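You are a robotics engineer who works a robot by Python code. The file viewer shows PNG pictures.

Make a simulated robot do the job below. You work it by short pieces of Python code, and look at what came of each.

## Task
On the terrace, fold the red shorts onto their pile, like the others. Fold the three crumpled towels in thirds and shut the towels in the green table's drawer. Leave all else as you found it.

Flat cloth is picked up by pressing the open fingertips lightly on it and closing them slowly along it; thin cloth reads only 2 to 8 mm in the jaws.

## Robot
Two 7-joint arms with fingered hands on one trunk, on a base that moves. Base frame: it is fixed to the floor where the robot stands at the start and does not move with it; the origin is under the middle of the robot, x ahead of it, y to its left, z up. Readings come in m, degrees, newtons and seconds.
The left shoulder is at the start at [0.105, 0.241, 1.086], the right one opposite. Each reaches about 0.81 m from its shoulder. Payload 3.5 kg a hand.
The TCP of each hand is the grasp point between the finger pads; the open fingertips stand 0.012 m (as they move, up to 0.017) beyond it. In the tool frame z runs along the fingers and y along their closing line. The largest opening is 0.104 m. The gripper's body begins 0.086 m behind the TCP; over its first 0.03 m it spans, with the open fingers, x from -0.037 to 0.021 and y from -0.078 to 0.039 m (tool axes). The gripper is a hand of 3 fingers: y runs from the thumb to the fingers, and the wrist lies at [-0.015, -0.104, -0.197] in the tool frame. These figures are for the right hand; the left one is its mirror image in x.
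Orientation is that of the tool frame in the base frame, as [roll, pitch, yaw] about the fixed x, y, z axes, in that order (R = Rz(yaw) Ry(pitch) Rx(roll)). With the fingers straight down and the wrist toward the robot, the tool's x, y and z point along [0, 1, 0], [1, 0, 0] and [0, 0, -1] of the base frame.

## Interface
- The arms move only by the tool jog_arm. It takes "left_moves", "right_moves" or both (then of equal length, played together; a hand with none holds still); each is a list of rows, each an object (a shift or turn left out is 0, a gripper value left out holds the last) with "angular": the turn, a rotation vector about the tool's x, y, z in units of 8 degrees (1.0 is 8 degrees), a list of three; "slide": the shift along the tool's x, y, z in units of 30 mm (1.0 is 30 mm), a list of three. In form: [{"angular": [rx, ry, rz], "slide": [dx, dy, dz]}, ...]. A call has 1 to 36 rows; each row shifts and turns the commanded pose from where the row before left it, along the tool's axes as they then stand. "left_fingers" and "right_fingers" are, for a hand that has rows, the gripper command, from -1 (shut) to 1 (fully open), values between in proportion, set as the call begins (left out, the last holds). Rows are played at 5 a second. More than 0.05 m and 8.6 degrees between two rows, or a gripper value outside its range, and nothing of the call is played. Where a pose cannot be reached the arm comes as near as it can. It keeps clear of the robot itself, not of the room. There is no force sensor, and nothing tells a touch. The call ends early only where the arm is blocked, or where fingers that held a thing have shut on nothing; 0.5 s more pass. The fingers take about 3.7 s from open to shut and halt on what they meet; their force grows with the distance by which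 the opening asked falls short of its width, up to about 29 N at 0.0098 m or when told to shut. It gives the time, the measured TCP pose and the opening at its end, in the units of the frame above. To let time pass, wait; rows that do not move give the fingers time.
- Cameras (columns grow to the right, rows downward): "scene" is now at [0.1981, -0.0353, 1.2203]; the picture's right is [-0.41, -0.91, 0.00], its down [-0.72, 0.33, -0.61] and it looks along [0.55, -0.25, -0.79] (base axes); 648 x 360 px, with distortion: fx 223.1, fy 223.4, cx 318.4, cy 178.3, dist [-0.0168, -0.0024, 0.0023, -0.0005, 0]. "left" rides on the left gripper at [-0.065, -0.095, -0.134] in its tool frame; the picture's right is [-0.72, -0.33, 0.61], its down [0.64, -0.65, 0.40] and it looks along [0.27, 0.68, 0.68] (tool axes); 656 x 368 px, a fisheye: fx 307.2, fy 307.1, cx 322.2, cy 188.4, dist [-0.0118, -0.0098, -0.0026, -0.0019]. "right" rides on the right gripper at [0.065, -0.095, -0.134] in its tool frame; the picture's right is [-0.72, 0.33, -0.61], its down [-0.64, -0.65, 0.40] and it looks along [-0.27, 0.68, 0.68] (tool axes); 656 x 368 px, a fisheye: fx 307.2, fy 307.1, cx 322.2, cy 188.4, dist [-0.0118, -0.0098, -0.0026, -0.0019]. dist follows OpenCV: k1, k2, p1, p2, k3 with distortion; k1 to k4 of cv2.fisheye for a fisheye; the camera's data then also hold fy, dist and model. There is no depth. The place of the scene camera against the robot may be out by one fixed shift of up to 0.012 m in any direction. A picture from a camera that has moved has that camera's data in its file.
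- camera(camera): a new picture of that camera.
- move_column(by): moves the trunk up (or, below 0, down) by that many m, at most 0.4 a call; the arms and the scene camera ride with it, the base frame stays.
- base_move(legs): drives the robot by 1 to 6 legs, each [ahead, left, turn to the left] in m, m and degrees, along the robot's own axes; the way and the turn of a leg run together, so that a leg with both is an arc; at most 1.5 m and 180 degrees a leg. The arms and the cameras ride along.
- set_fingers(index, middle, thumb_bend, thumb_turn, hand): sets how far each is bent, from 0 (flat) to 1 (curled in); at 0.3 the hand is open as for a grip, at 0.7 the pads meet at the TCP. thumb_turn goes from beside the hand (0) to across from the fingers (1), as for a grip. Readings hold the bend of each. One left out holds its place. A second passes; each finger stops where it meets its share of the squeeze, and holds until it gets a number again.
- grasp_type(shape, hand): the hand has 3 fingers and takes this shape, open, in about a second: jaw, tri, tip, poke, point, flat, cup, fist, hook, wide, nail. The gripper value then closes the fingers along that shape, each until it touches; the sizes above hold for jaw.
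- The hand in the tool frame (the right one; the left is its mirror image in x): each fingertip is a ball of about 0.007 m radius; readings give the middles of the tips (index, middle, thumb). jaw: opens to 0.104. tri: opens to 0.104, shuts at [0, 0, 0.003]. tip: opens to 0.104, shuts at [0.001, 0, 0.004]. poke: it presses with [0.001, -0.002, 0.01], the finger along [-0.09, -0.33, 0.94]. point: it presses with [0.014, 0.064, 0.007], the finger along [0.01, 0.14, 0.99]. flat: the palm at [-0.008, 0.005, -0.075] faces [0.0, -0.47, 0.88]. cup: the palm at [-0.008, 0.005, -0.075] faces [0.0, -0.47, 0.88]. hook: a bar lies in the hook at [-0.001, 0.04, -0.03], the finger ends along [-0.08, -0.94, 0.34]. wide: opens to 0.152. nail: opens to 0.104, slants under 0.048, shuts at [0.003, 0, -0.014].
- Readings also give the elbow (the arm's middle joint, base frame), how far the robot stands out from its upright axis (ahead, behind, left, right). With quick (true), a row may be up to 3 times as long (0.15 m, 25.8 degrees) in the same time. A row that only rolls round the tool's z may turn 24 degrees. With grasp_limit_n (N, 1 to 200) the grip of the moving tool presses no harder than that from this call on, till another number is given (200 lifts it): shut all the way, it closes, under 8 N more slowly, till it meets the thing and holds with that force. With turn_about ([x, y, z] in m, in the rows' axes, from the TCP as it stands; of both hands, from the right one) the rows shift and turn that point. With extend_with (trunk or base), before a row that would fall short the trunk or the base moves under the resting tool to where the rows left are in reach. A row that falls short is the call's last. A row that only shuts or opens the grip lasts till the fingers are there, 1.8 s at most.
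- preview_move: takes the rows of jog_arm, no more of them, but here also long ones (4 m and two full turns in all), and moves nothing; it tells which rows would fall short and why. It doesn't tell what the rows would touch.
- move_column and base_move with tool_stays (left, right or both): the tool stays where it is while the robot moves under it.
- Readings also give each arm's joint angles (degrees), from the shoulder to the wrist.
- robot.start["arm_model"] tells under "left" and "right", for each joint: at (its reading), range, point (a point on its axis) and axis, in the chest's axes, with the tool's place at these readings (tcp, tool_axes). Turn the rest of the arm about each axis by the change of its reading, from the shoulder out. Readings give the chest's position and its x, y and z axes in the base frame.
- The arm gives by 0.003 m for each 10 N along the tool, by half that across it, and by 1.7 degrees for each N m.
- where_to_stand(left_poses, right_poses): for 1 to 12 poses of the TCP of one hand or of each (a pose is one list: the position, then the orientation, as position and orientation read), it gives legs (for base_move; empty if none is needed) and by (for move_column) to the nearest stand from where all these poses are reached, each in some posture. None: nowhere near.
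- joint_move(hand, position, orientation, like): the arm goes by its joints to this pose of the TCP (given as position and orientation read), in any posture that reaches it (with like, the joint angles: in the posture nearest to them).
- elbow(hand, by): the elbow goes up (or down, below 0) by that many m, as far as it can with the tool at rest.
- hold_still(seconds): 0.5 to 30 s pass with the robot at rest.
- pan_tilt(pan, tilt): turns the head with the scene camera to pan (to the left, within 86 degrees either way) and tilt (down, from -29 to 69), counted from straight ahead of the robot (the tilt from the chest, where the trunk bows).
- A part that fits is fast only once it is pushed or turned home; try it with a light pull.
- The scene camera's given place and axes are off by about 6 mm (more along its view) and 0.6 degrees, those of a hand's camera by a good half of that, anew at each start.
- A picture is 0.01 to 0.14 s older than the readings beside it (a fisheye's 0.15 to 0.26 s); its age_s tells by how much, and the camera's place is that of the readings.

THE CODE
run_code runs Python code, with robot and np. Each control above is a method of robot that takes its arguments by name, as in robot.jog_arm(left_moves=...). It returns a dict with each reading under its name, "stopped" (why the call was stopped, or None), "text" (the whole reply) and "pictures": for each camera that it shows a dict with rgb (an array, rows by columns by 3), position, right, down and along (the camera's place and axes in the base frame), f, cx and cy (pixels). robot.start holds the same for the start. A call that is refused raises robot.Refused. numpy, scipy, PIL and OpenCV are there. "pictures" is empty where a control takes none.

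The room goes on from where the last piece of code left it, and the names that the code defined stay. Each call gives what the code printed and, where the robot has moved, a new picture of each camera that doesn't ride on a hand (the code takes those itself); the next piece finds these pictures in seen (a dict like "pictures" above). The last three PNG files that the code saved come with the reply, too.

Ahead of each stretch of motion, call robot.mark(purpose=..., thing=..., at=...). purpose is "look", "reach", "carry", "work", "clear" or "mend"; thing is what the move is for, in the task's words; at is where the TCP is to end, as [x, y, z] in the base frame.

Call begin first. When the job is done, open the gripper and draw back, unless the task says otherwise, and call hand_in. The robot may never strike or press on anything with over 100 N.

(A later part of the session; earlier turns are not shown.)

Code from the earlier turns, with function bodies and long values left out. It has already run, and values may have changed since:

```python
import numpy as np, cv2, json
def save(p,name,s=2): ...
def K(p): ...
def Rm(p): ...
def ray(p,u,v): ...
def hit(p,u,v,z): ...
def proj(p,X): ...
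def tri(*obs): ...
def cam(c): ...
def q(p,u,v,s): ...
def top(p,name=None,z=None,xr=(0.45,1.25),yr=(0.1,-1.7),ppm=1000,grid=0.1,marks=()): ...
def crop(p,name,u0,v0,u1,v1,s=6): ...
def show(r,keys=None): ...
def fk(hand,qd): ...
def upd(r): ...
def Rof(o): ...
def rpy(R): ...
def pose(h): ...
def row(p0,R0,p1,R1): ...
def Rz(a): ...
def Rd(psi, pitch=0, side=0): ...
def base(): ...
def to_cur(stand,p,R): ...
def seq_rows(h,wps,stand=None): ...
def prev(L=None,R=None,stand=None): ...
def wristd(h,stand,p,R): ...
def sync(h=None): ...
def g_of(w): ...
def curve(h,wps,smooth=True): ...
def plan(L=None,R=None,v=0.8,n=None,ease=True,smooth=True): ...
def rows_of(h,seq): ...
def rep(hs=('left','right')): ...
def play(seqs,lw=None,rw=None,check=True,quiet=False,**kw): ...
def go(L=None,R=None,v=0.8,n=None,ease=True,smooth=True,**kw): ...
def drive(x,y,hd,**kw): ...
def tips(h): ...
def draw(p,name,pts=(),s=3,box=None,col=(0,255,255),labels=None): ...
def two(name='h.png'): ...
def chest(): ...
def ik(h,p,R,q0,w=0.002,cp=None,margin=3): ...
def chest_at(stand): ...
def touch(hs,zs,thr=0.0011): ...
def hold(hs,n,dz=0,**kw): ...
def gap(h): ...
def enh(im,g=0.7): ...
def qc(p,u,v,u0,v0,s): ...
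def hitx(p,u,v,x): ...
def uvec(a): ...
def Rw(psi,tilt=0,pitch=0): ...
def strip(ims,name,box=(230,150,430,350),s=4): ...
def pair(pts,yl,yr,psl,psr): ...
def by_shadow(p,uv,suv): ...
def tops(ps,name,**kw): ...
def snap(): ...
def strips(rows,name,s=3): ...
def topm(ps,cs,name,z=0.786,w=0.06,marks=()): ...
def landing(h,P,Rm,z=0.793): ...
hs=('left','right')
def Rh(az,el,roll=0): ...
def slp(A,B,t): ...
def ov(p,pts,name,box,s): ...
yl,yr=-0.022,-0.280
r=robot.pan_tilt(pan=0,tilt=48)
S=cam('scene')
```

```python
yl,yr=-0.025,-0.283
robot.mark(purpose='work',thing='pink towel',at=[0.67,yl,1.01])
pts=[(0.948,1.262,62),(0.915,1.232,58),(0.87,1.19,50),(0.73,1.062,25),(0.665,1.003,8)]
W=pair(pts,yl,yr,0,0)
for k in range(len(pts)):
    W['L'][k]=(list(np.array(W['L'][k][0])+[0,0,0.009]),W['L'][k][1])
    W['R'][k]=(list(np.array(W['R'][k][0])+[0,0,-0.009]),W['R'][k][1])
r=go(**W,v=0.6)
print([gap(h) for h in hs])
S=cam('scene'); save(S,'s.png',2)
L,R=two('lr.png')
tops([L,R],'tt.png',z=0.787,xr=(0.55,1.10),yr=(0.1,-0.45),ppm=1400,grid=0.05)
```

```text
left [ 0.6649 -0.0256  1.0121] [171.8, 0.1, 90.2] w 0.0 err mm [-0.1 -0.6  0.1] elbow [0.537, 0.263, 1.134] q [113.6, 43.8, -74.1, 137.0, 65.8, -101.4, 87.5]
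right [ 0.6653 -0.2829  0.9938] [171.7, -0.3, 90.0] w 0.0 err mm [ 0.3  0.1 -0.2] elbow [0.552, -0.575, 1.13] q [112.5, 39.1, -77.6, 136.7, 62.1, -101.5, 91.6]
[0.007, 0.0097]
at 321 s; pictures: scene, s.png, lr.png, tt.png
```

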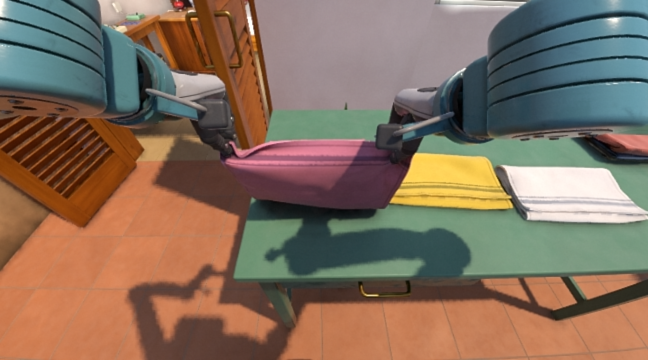

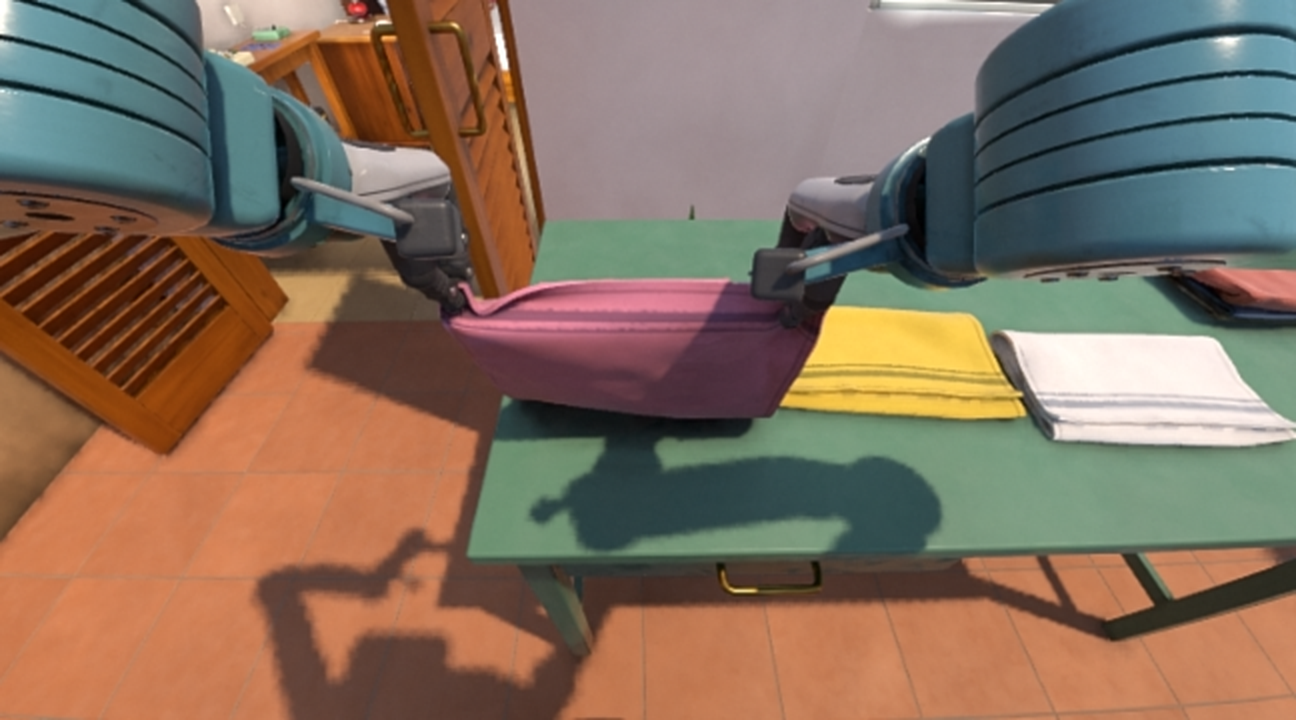

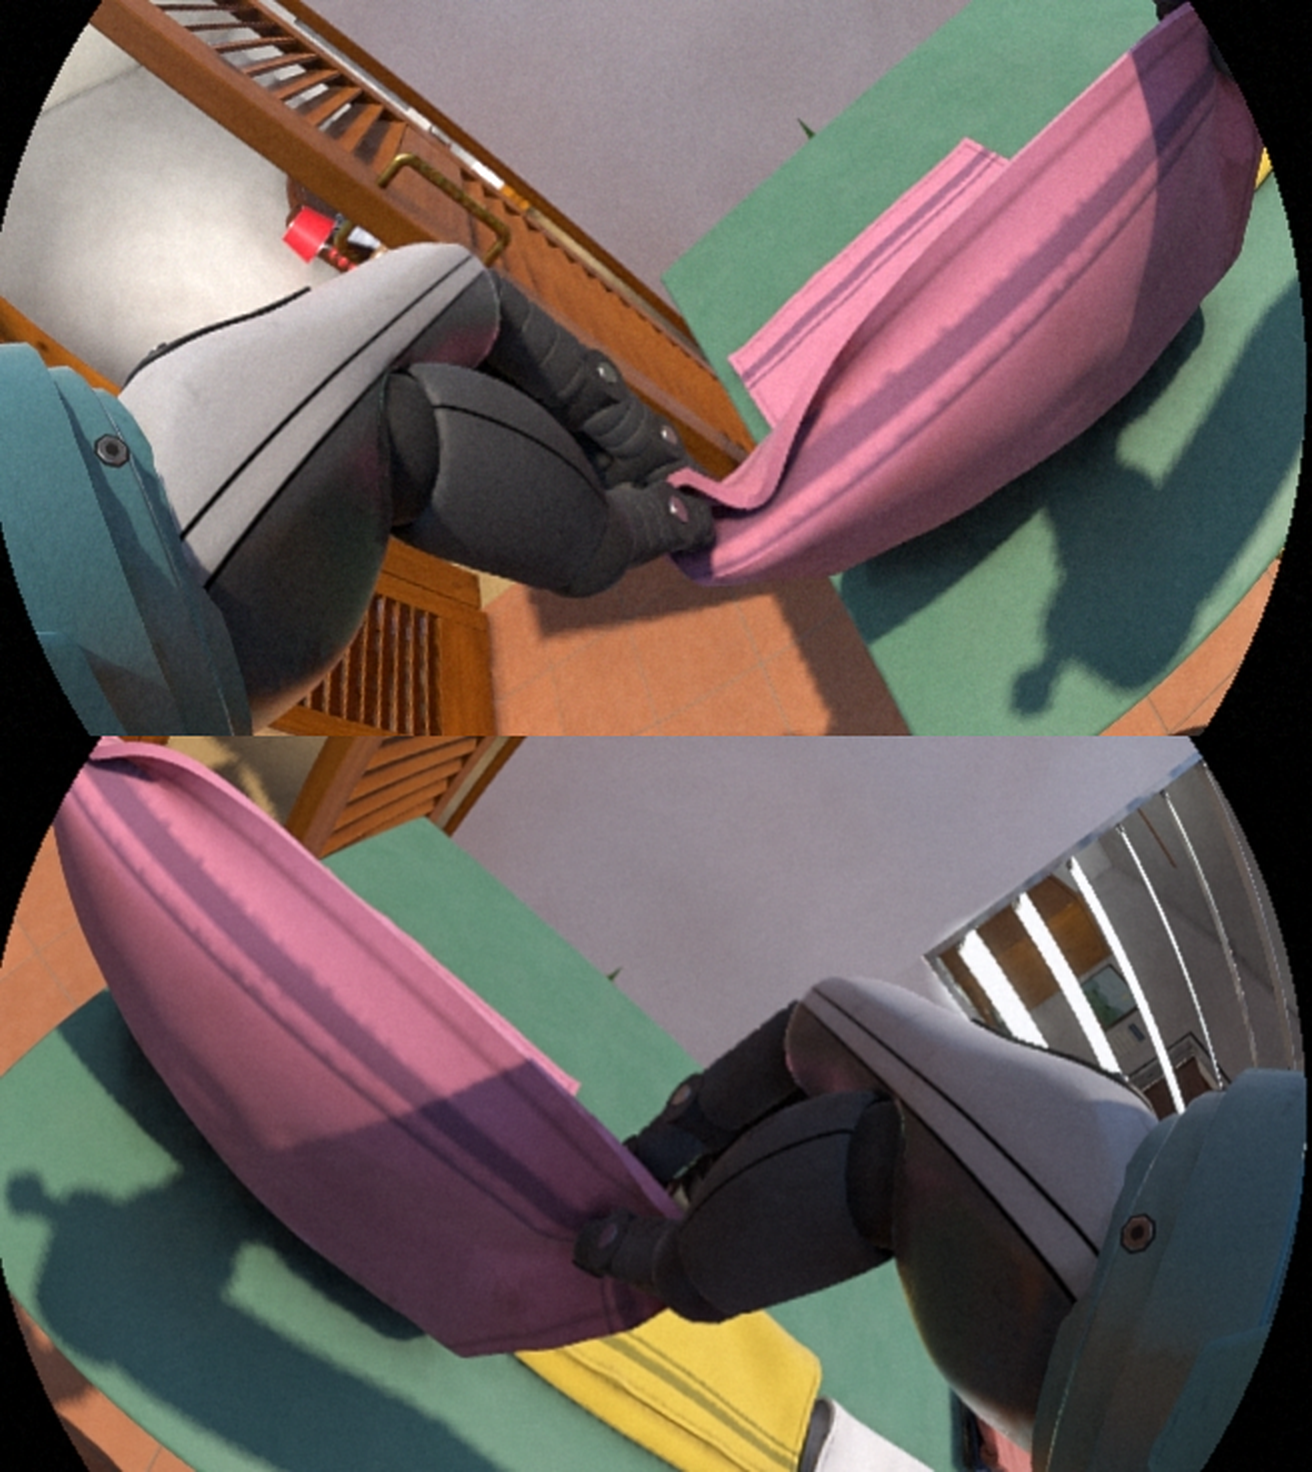

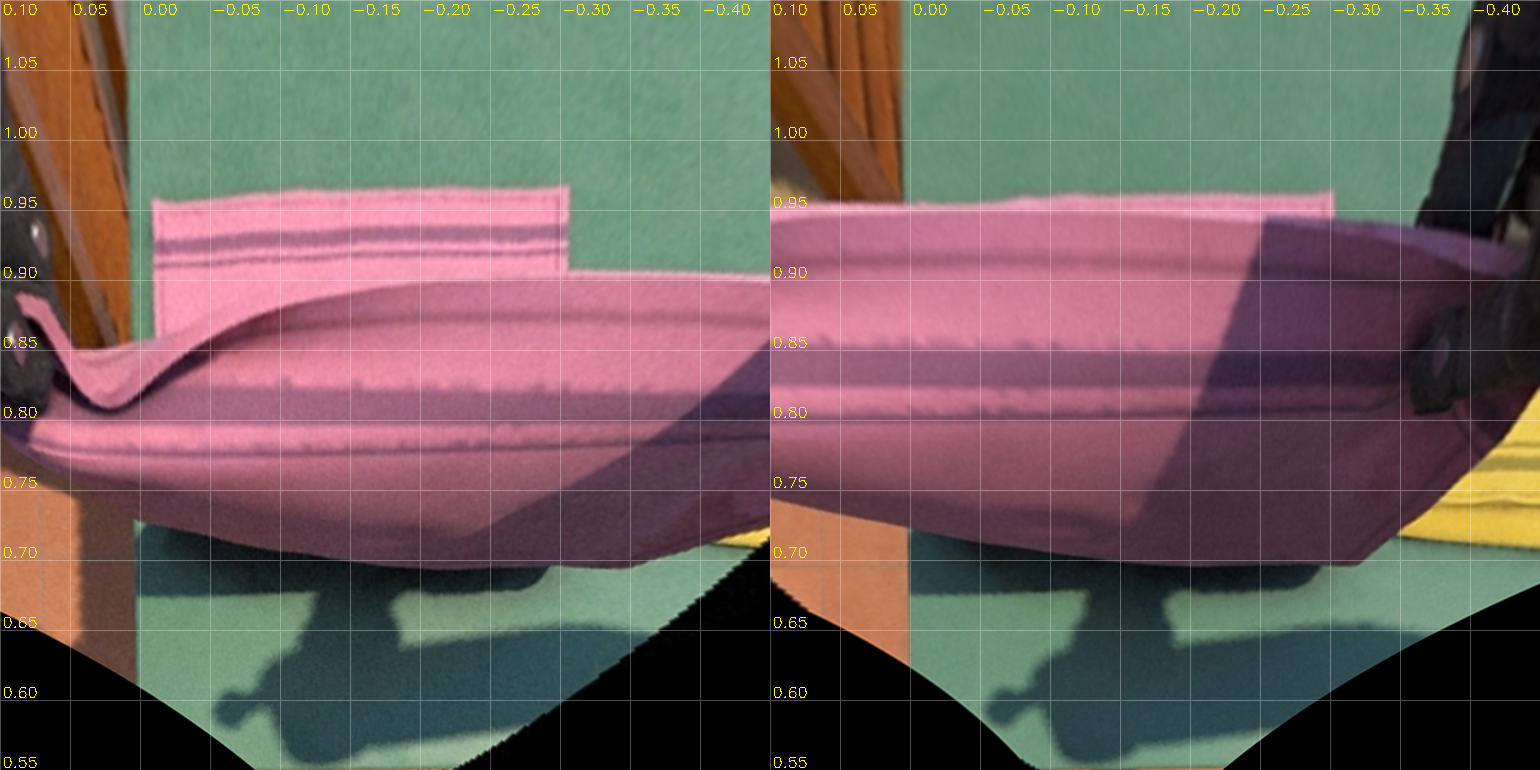

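```python
robot.mark(purpose='work',thing='pink towel',at=[0.756,yl,0.806])
pts=[(0.637,0.937,0),(0.638,0.906,-2),(0.70,0.868,-3),(0.753,0.806,-8)]
W=pair(pts,-0.024,-0.283,0,0)
for k,(d,e) in enumerate([(0,0.006),(0,0.004),(0.002,0.002),(0.003,0)]):
    W['L'][k]=(list(np.array(W['L'][k][0])+[d,0,e]),W['L'][k][1])
    W['R'][k]=(list(np.array(W['R'][k][0])+[-d,0,-e]),W['R'][k][1])
r=go(**W,v=0.5)
print([gap(h) for h in hs])
S=cam('scene'); save(S,'s.png',2)
L,R=two('lr.png')
tops([L,R],'tt.png',z=0.79,xr=(0.55,1.05),yr=(0.08,-0.42),ppm=1500,grid=0.05)
```

```text
left [ 0.7554 -0.0245  0.8061] [-172.1, 0.1, 90.1] w 0.0 err mm [-0.6 -0.5  0.1] elbow [0.554, 0.24, 1.037] q [92.7, 38.6, -89.3, 107.5, 52.1, -77.1, 73.3]
right [ 0.7497 -0.2829  0.8057] [-172.0, 0.1, 89.9] w 0.0 err mm [-0.3  0.1 -0.3] elbow [0.564, -0.554, 1.039] q [93.8, 34.6, -90.8, 107.0, 51.9, -78.5, 76.6]
[0.007, 0.0097]
at 324 s; pictures: scene, s.png, lr.png, tt.png
```

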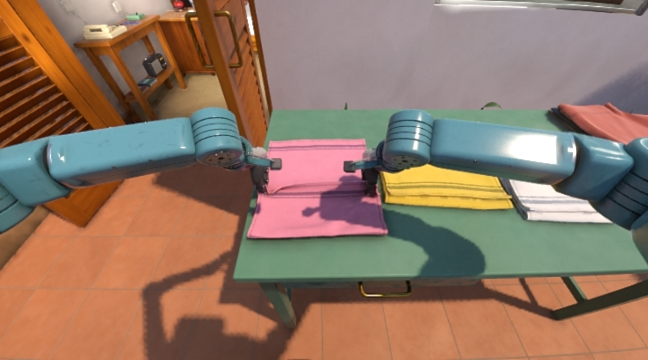

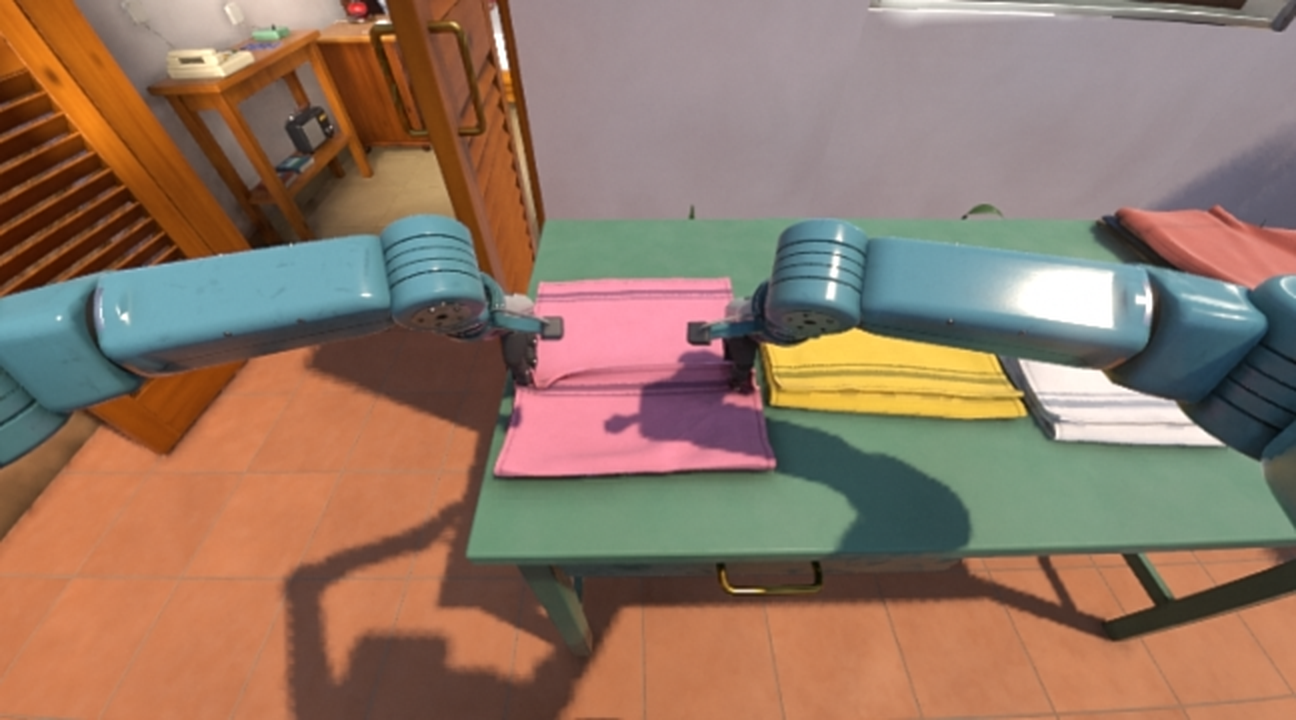

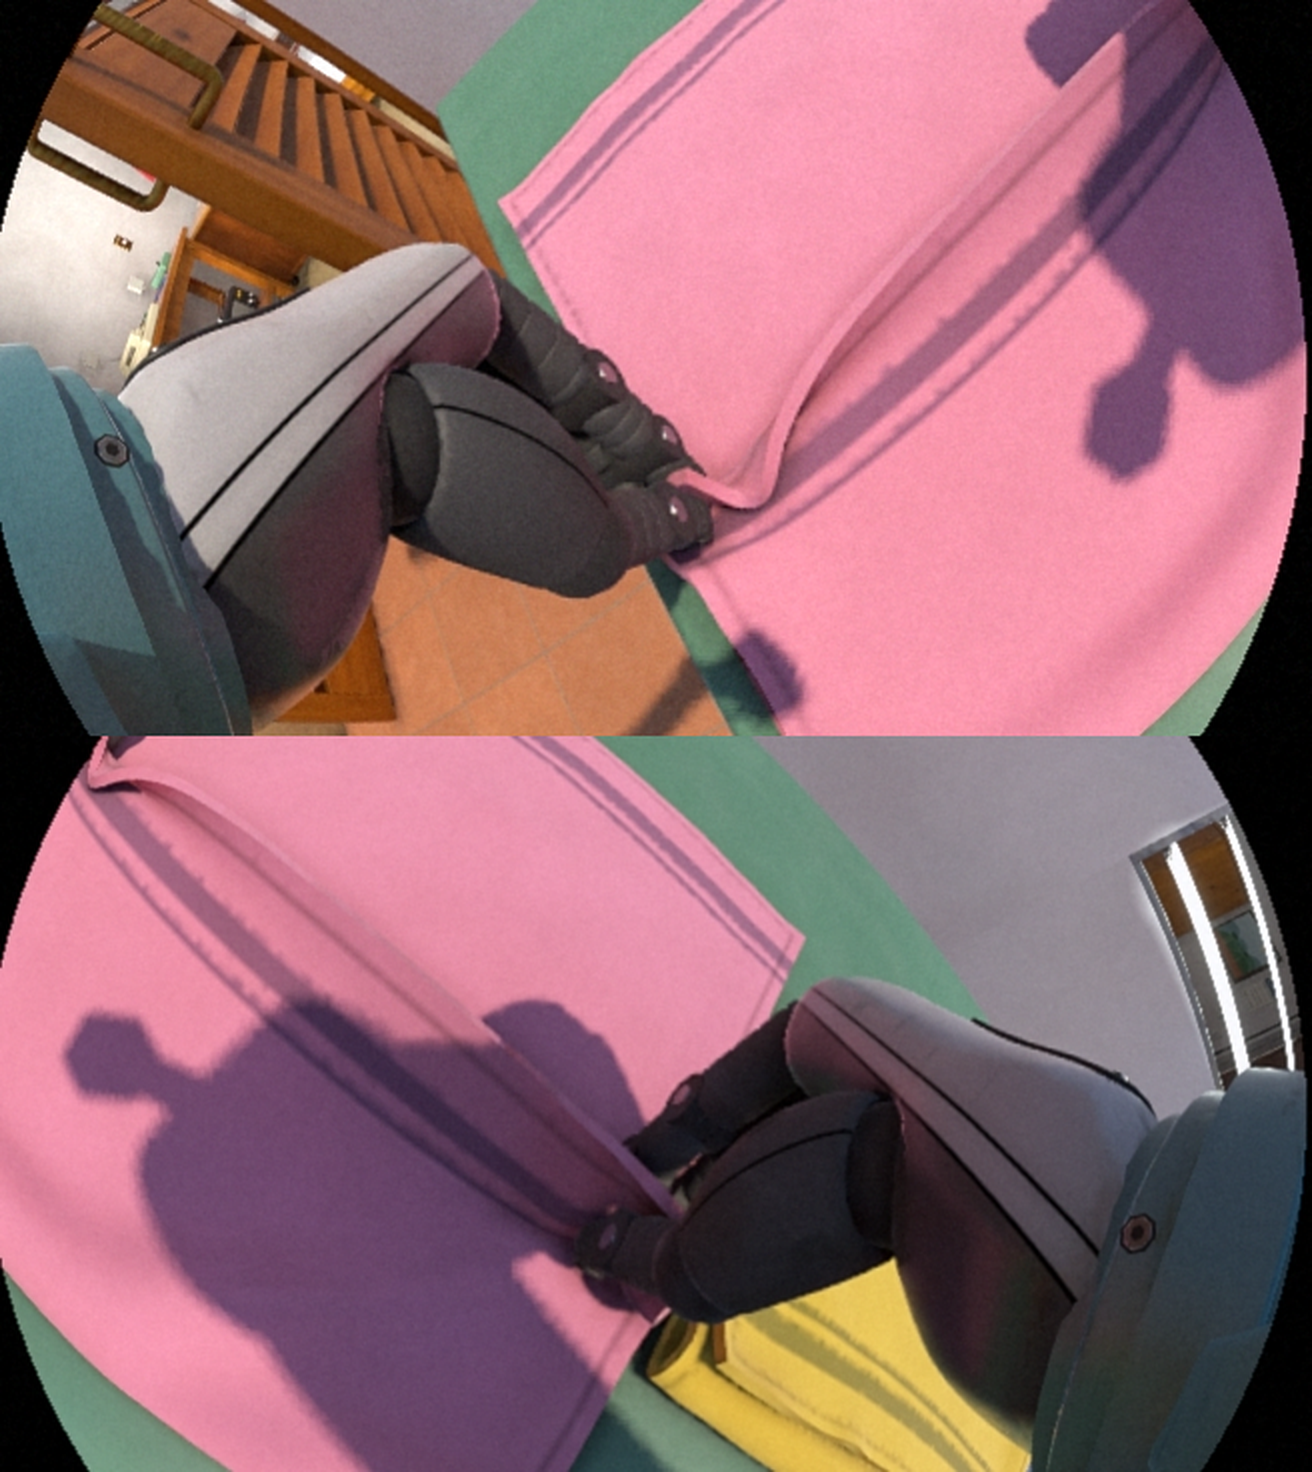

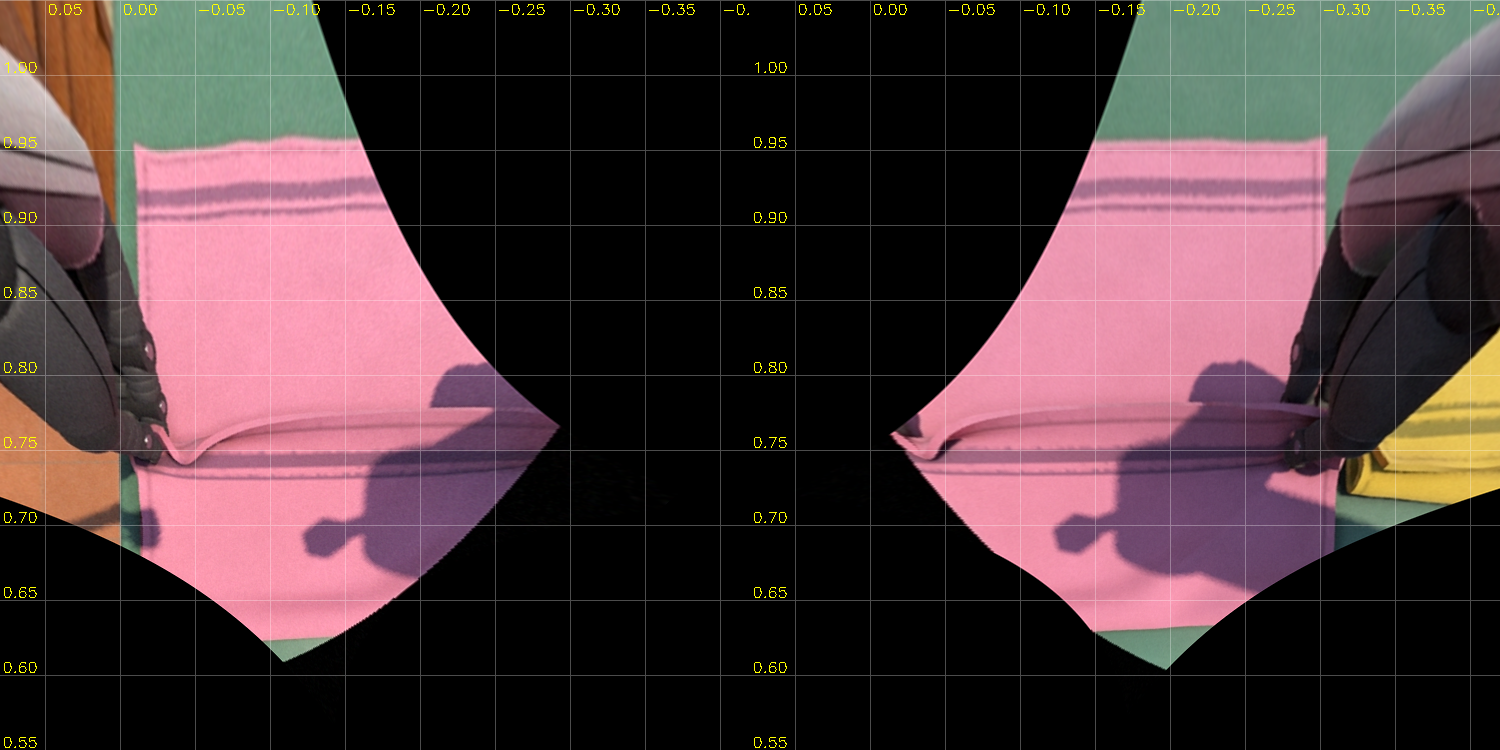

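```python
robot.mark(purpose='clear',thing='pink towel',at=[0.81,-0.026,0.83])
r=hold(hs,5,lw=0.04,rw=0.04,quiet=True)
robot.mark(purpose='reach',thing='pink towel',at=[0.937,-0.029,0.793])
RL=Rd(-4,0); RR=Rd(2,0)
Lp=[([0.776,-0.025,0.811],Rw(0,-8)),([0.82,-0.026,0.828],Rw(-2,-5)),([0.90,-0.028,0.84],RL),([0.934,-0.029,0.83],RL)]
Rp=[([0.772,-0.283,0.811],Rw(0,-8)),([0.82,-0.284,0.828],Rw(1,-5)),([0.905,-0.285,0.84],RR),([0.941,-0.286,0.83],RR)]
r=go(L=Lp,R=Rp,v=0.6)
L,R=two('lr.png')
PL=np.array([0.938,-0.029]); PR=np.array([0.945,-0.286])
ml=landing('left',PL,RL); mr=landing('right',PR,RR)
topm([L,R],[PL,PR],'tm.png',0.787,0.06,[m[:2] for m in ml+mr])
topm([R,L],[PL,PR],'tm2.png',0.787,0.06,[m[:2] for m in ml+mr])
```

```text
left [ 0.9329 -0.029   0.8305] [-180.0, 0.0, 86.2] w 0.0405 err mm [-1.1  0.   0.5] elbow [0.596, 0.146, 1.043] q [94.8, 19.0, -84.5, 58.1, 57.6, -58.4, 42.4]
right [ 0.9414 -0.286   0.8308] [-179.8, -0.1, 92.2] w 0.0403 err mm [0.4 0.  0.8] elbow [0.601, -0.452, 1.047] q [96.0, 14.0, -86.2, 51.7, 58.7, -57.8, 43.1]
at 328 s; pictures: scene, lr.png, tm.png, tm2.png
```

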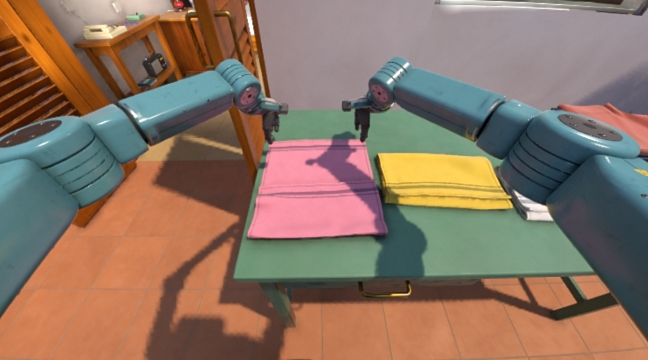

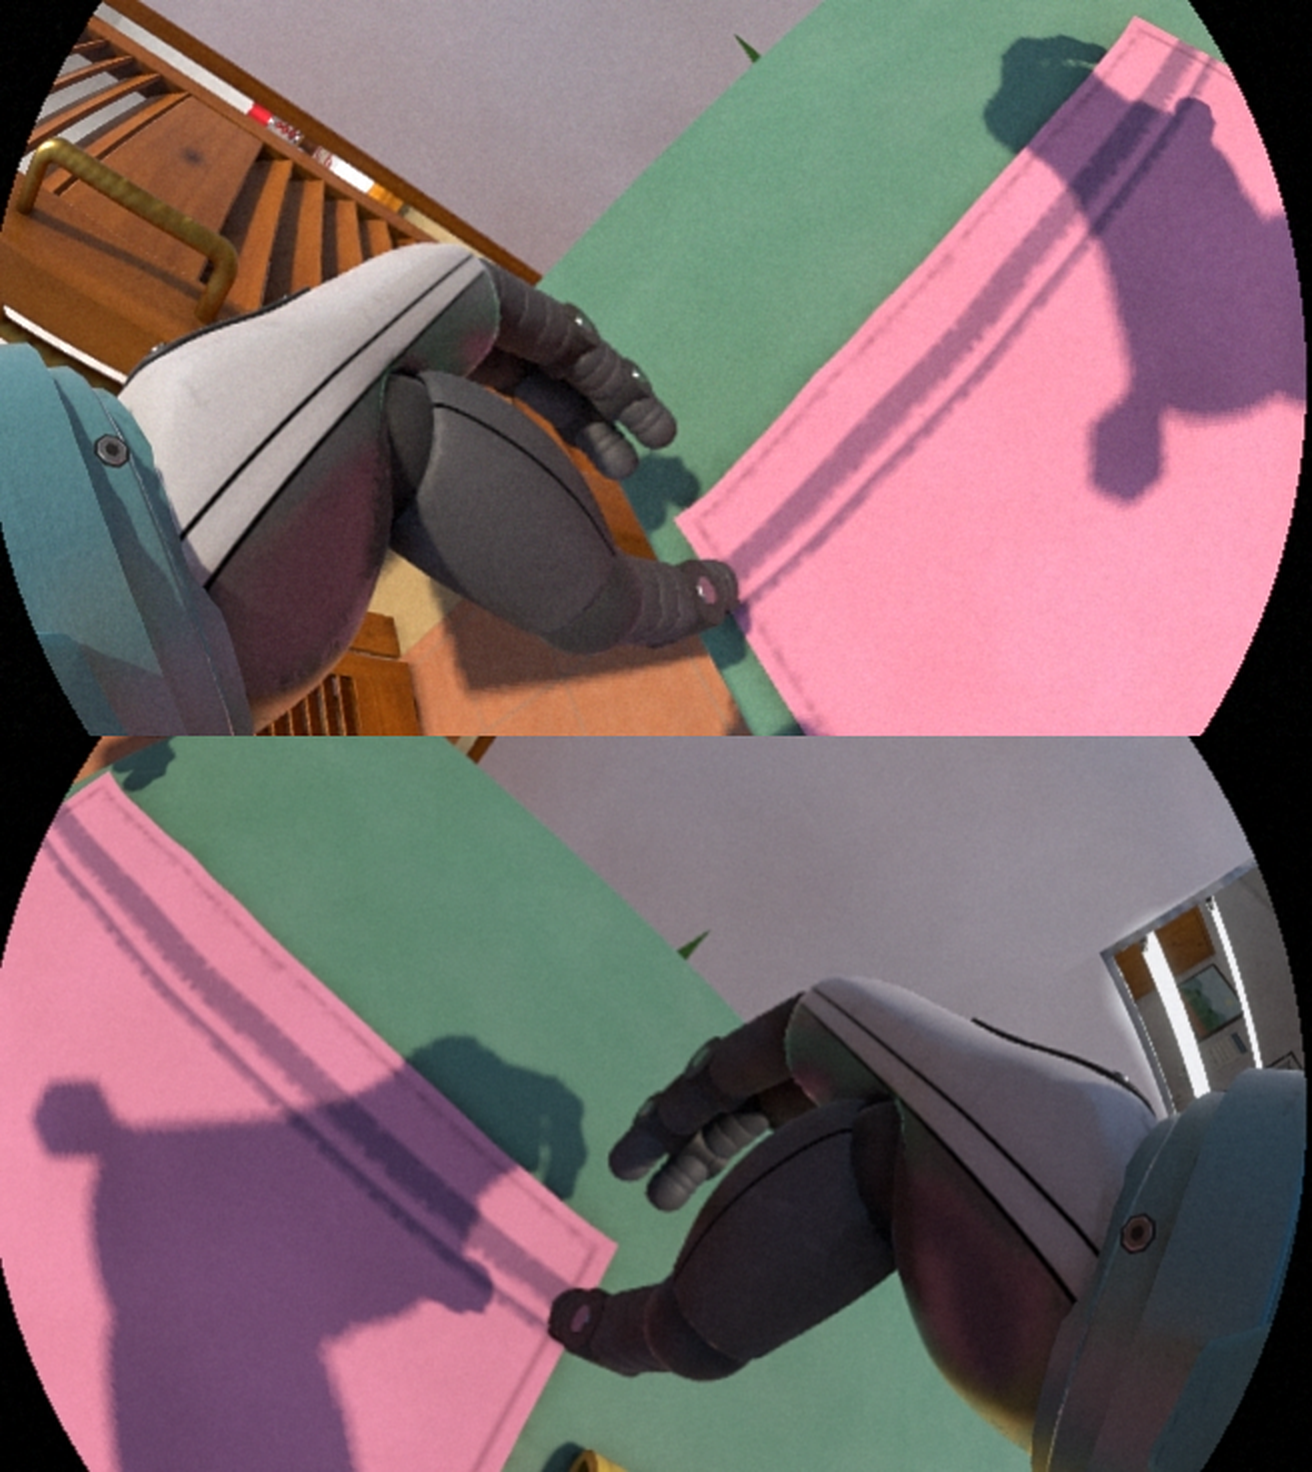

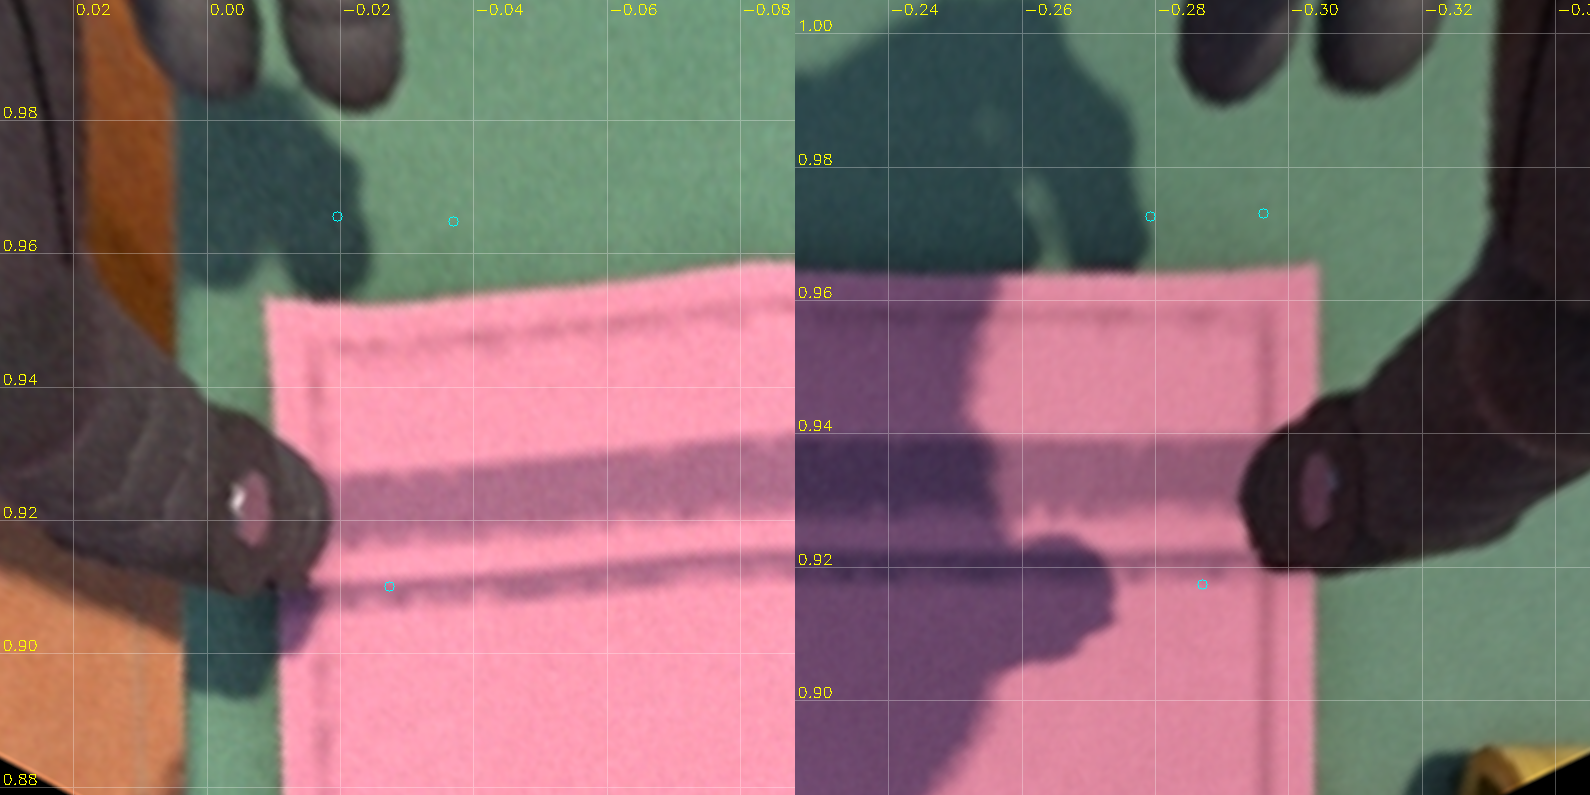

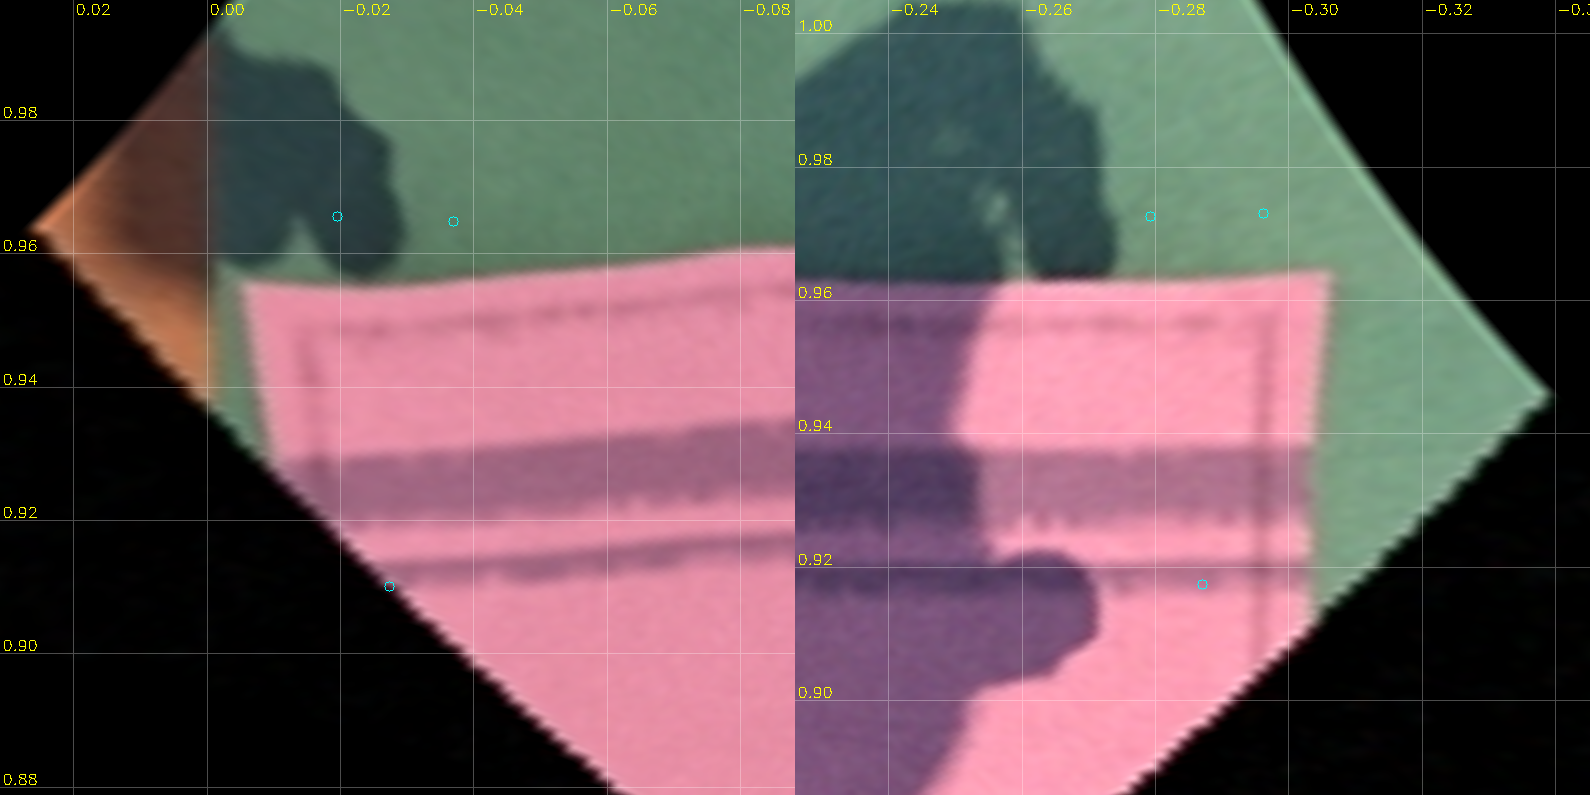

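```python
PL=np.array([0.937,-0.029]); PR=np.array([0.946,-0.285])
r=go(L=[([PL[0],PL[1],0.812],RL),([PL[0],PL[1],0.7928],RL)],R=[([PR[0],PR[1],0.812],RR),([PR[0],PR[1],0.7928],RR)],v=0.4)
r=hold(hs,4,dz=-0.0005,lw=0.02,rw=0.02)
L,R=two('lr.png')
print([gap(h) for h in hs])
```

```text
left [ 0.9365 -0.029   0.7943] [-179.9, 0.0, 86.2] w 0.0409 err mm [-0.5  0.   1.5] elbow [0.595, 0.135, 1.025] q [91.2, 16.9, -84.6, 53.4, 55.8, -54.3, 41.4]
right [ 0.9467 -0.2852  0.7941] [-179.9, 0.0, 92.2] w 0.0405 err mm [ 0.7 -0.2  1.3] elbow [0.6, -0.436, 1.028] q [92.3, 11.0, -86.1, 45.2, 57.4, -53.2, 41.1]
left [ 0.9364 -0.0286  0.7937] [-180.0, 0.0, 86.2] w 0.0108 err mm [-0.6  0.4  1.4] elbow [0.595, 0.135, 1.024] q [91.2, 17.0, -84.7, 53.6, 55.7, -54.2, 41.7]
right [ 0.9464 -0.2848  0.794 ] [180.0, -0.1, 92.2] w 0.0117 err mm [0.4 0.2 1.7] elbow [0.6, -0.437, 1.028] q [92.3, 11.2, -86.1, 45.6, 57.2, -53.2, 41.5]
[0.0208, 0.0219]
at 331 s; pictures: scene, lr.png
```

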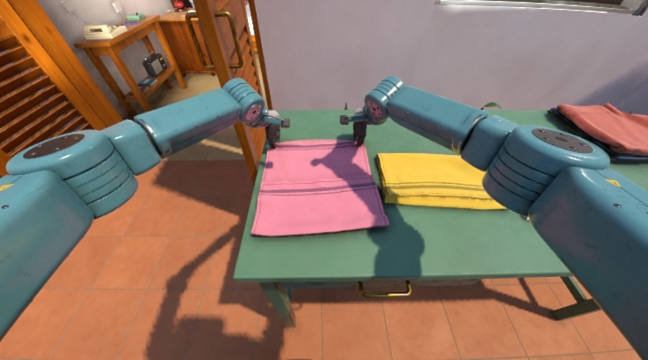

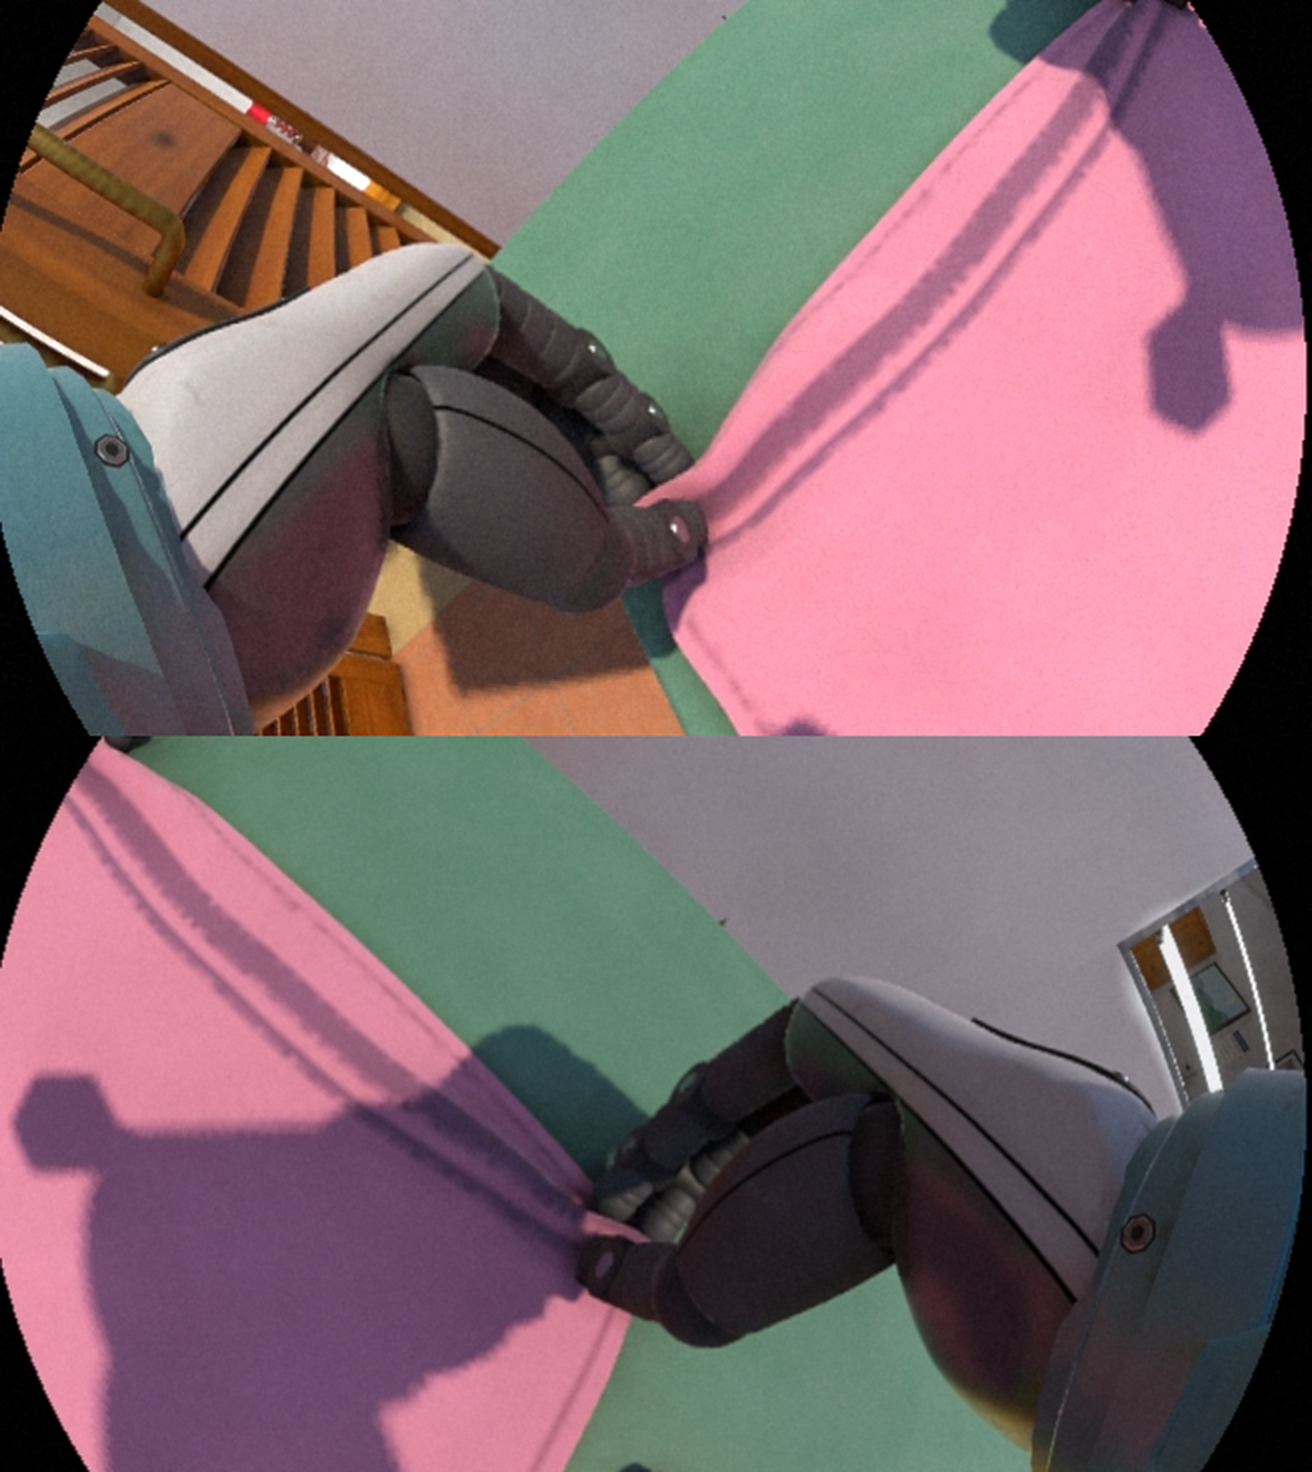

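```python
r=hold(hs,3,dz=-0.0003,lw=0,rw=0)
print([gap(h) for h in hs])
S=cam('scene')
top(S,'top.png',z=0.791,xr=(0.55,1.02),yr=(0.08,-0.42),ppm=1900,grid=0.05)
L,R=two('lr.png')
```

```text
left [ 0.9364 -0.0287  0.7936] [179.9, 0.0, 86.2] w 0.0046 err mm [-0.6  0.3  1.6] elbow [0.595, 0.136, 1.028] q [92.1, 17.1, -86.7, 53.7, 56.9, -53.4, 42.4]
right [ 0.9464 -0.2851  0.7939] [180.0, 0.0, 92.2] w 0.0026 err mm [ 0.4 -0.1  1.9] elbow [0.6, -0.437, 1.028] q [92.3, 11.2, -86.1, 45.6, 57.2, -53.3, 41.4]
[0.013, 0.0115]
at 333 s; pictures: scene, top.png, lr.png
```

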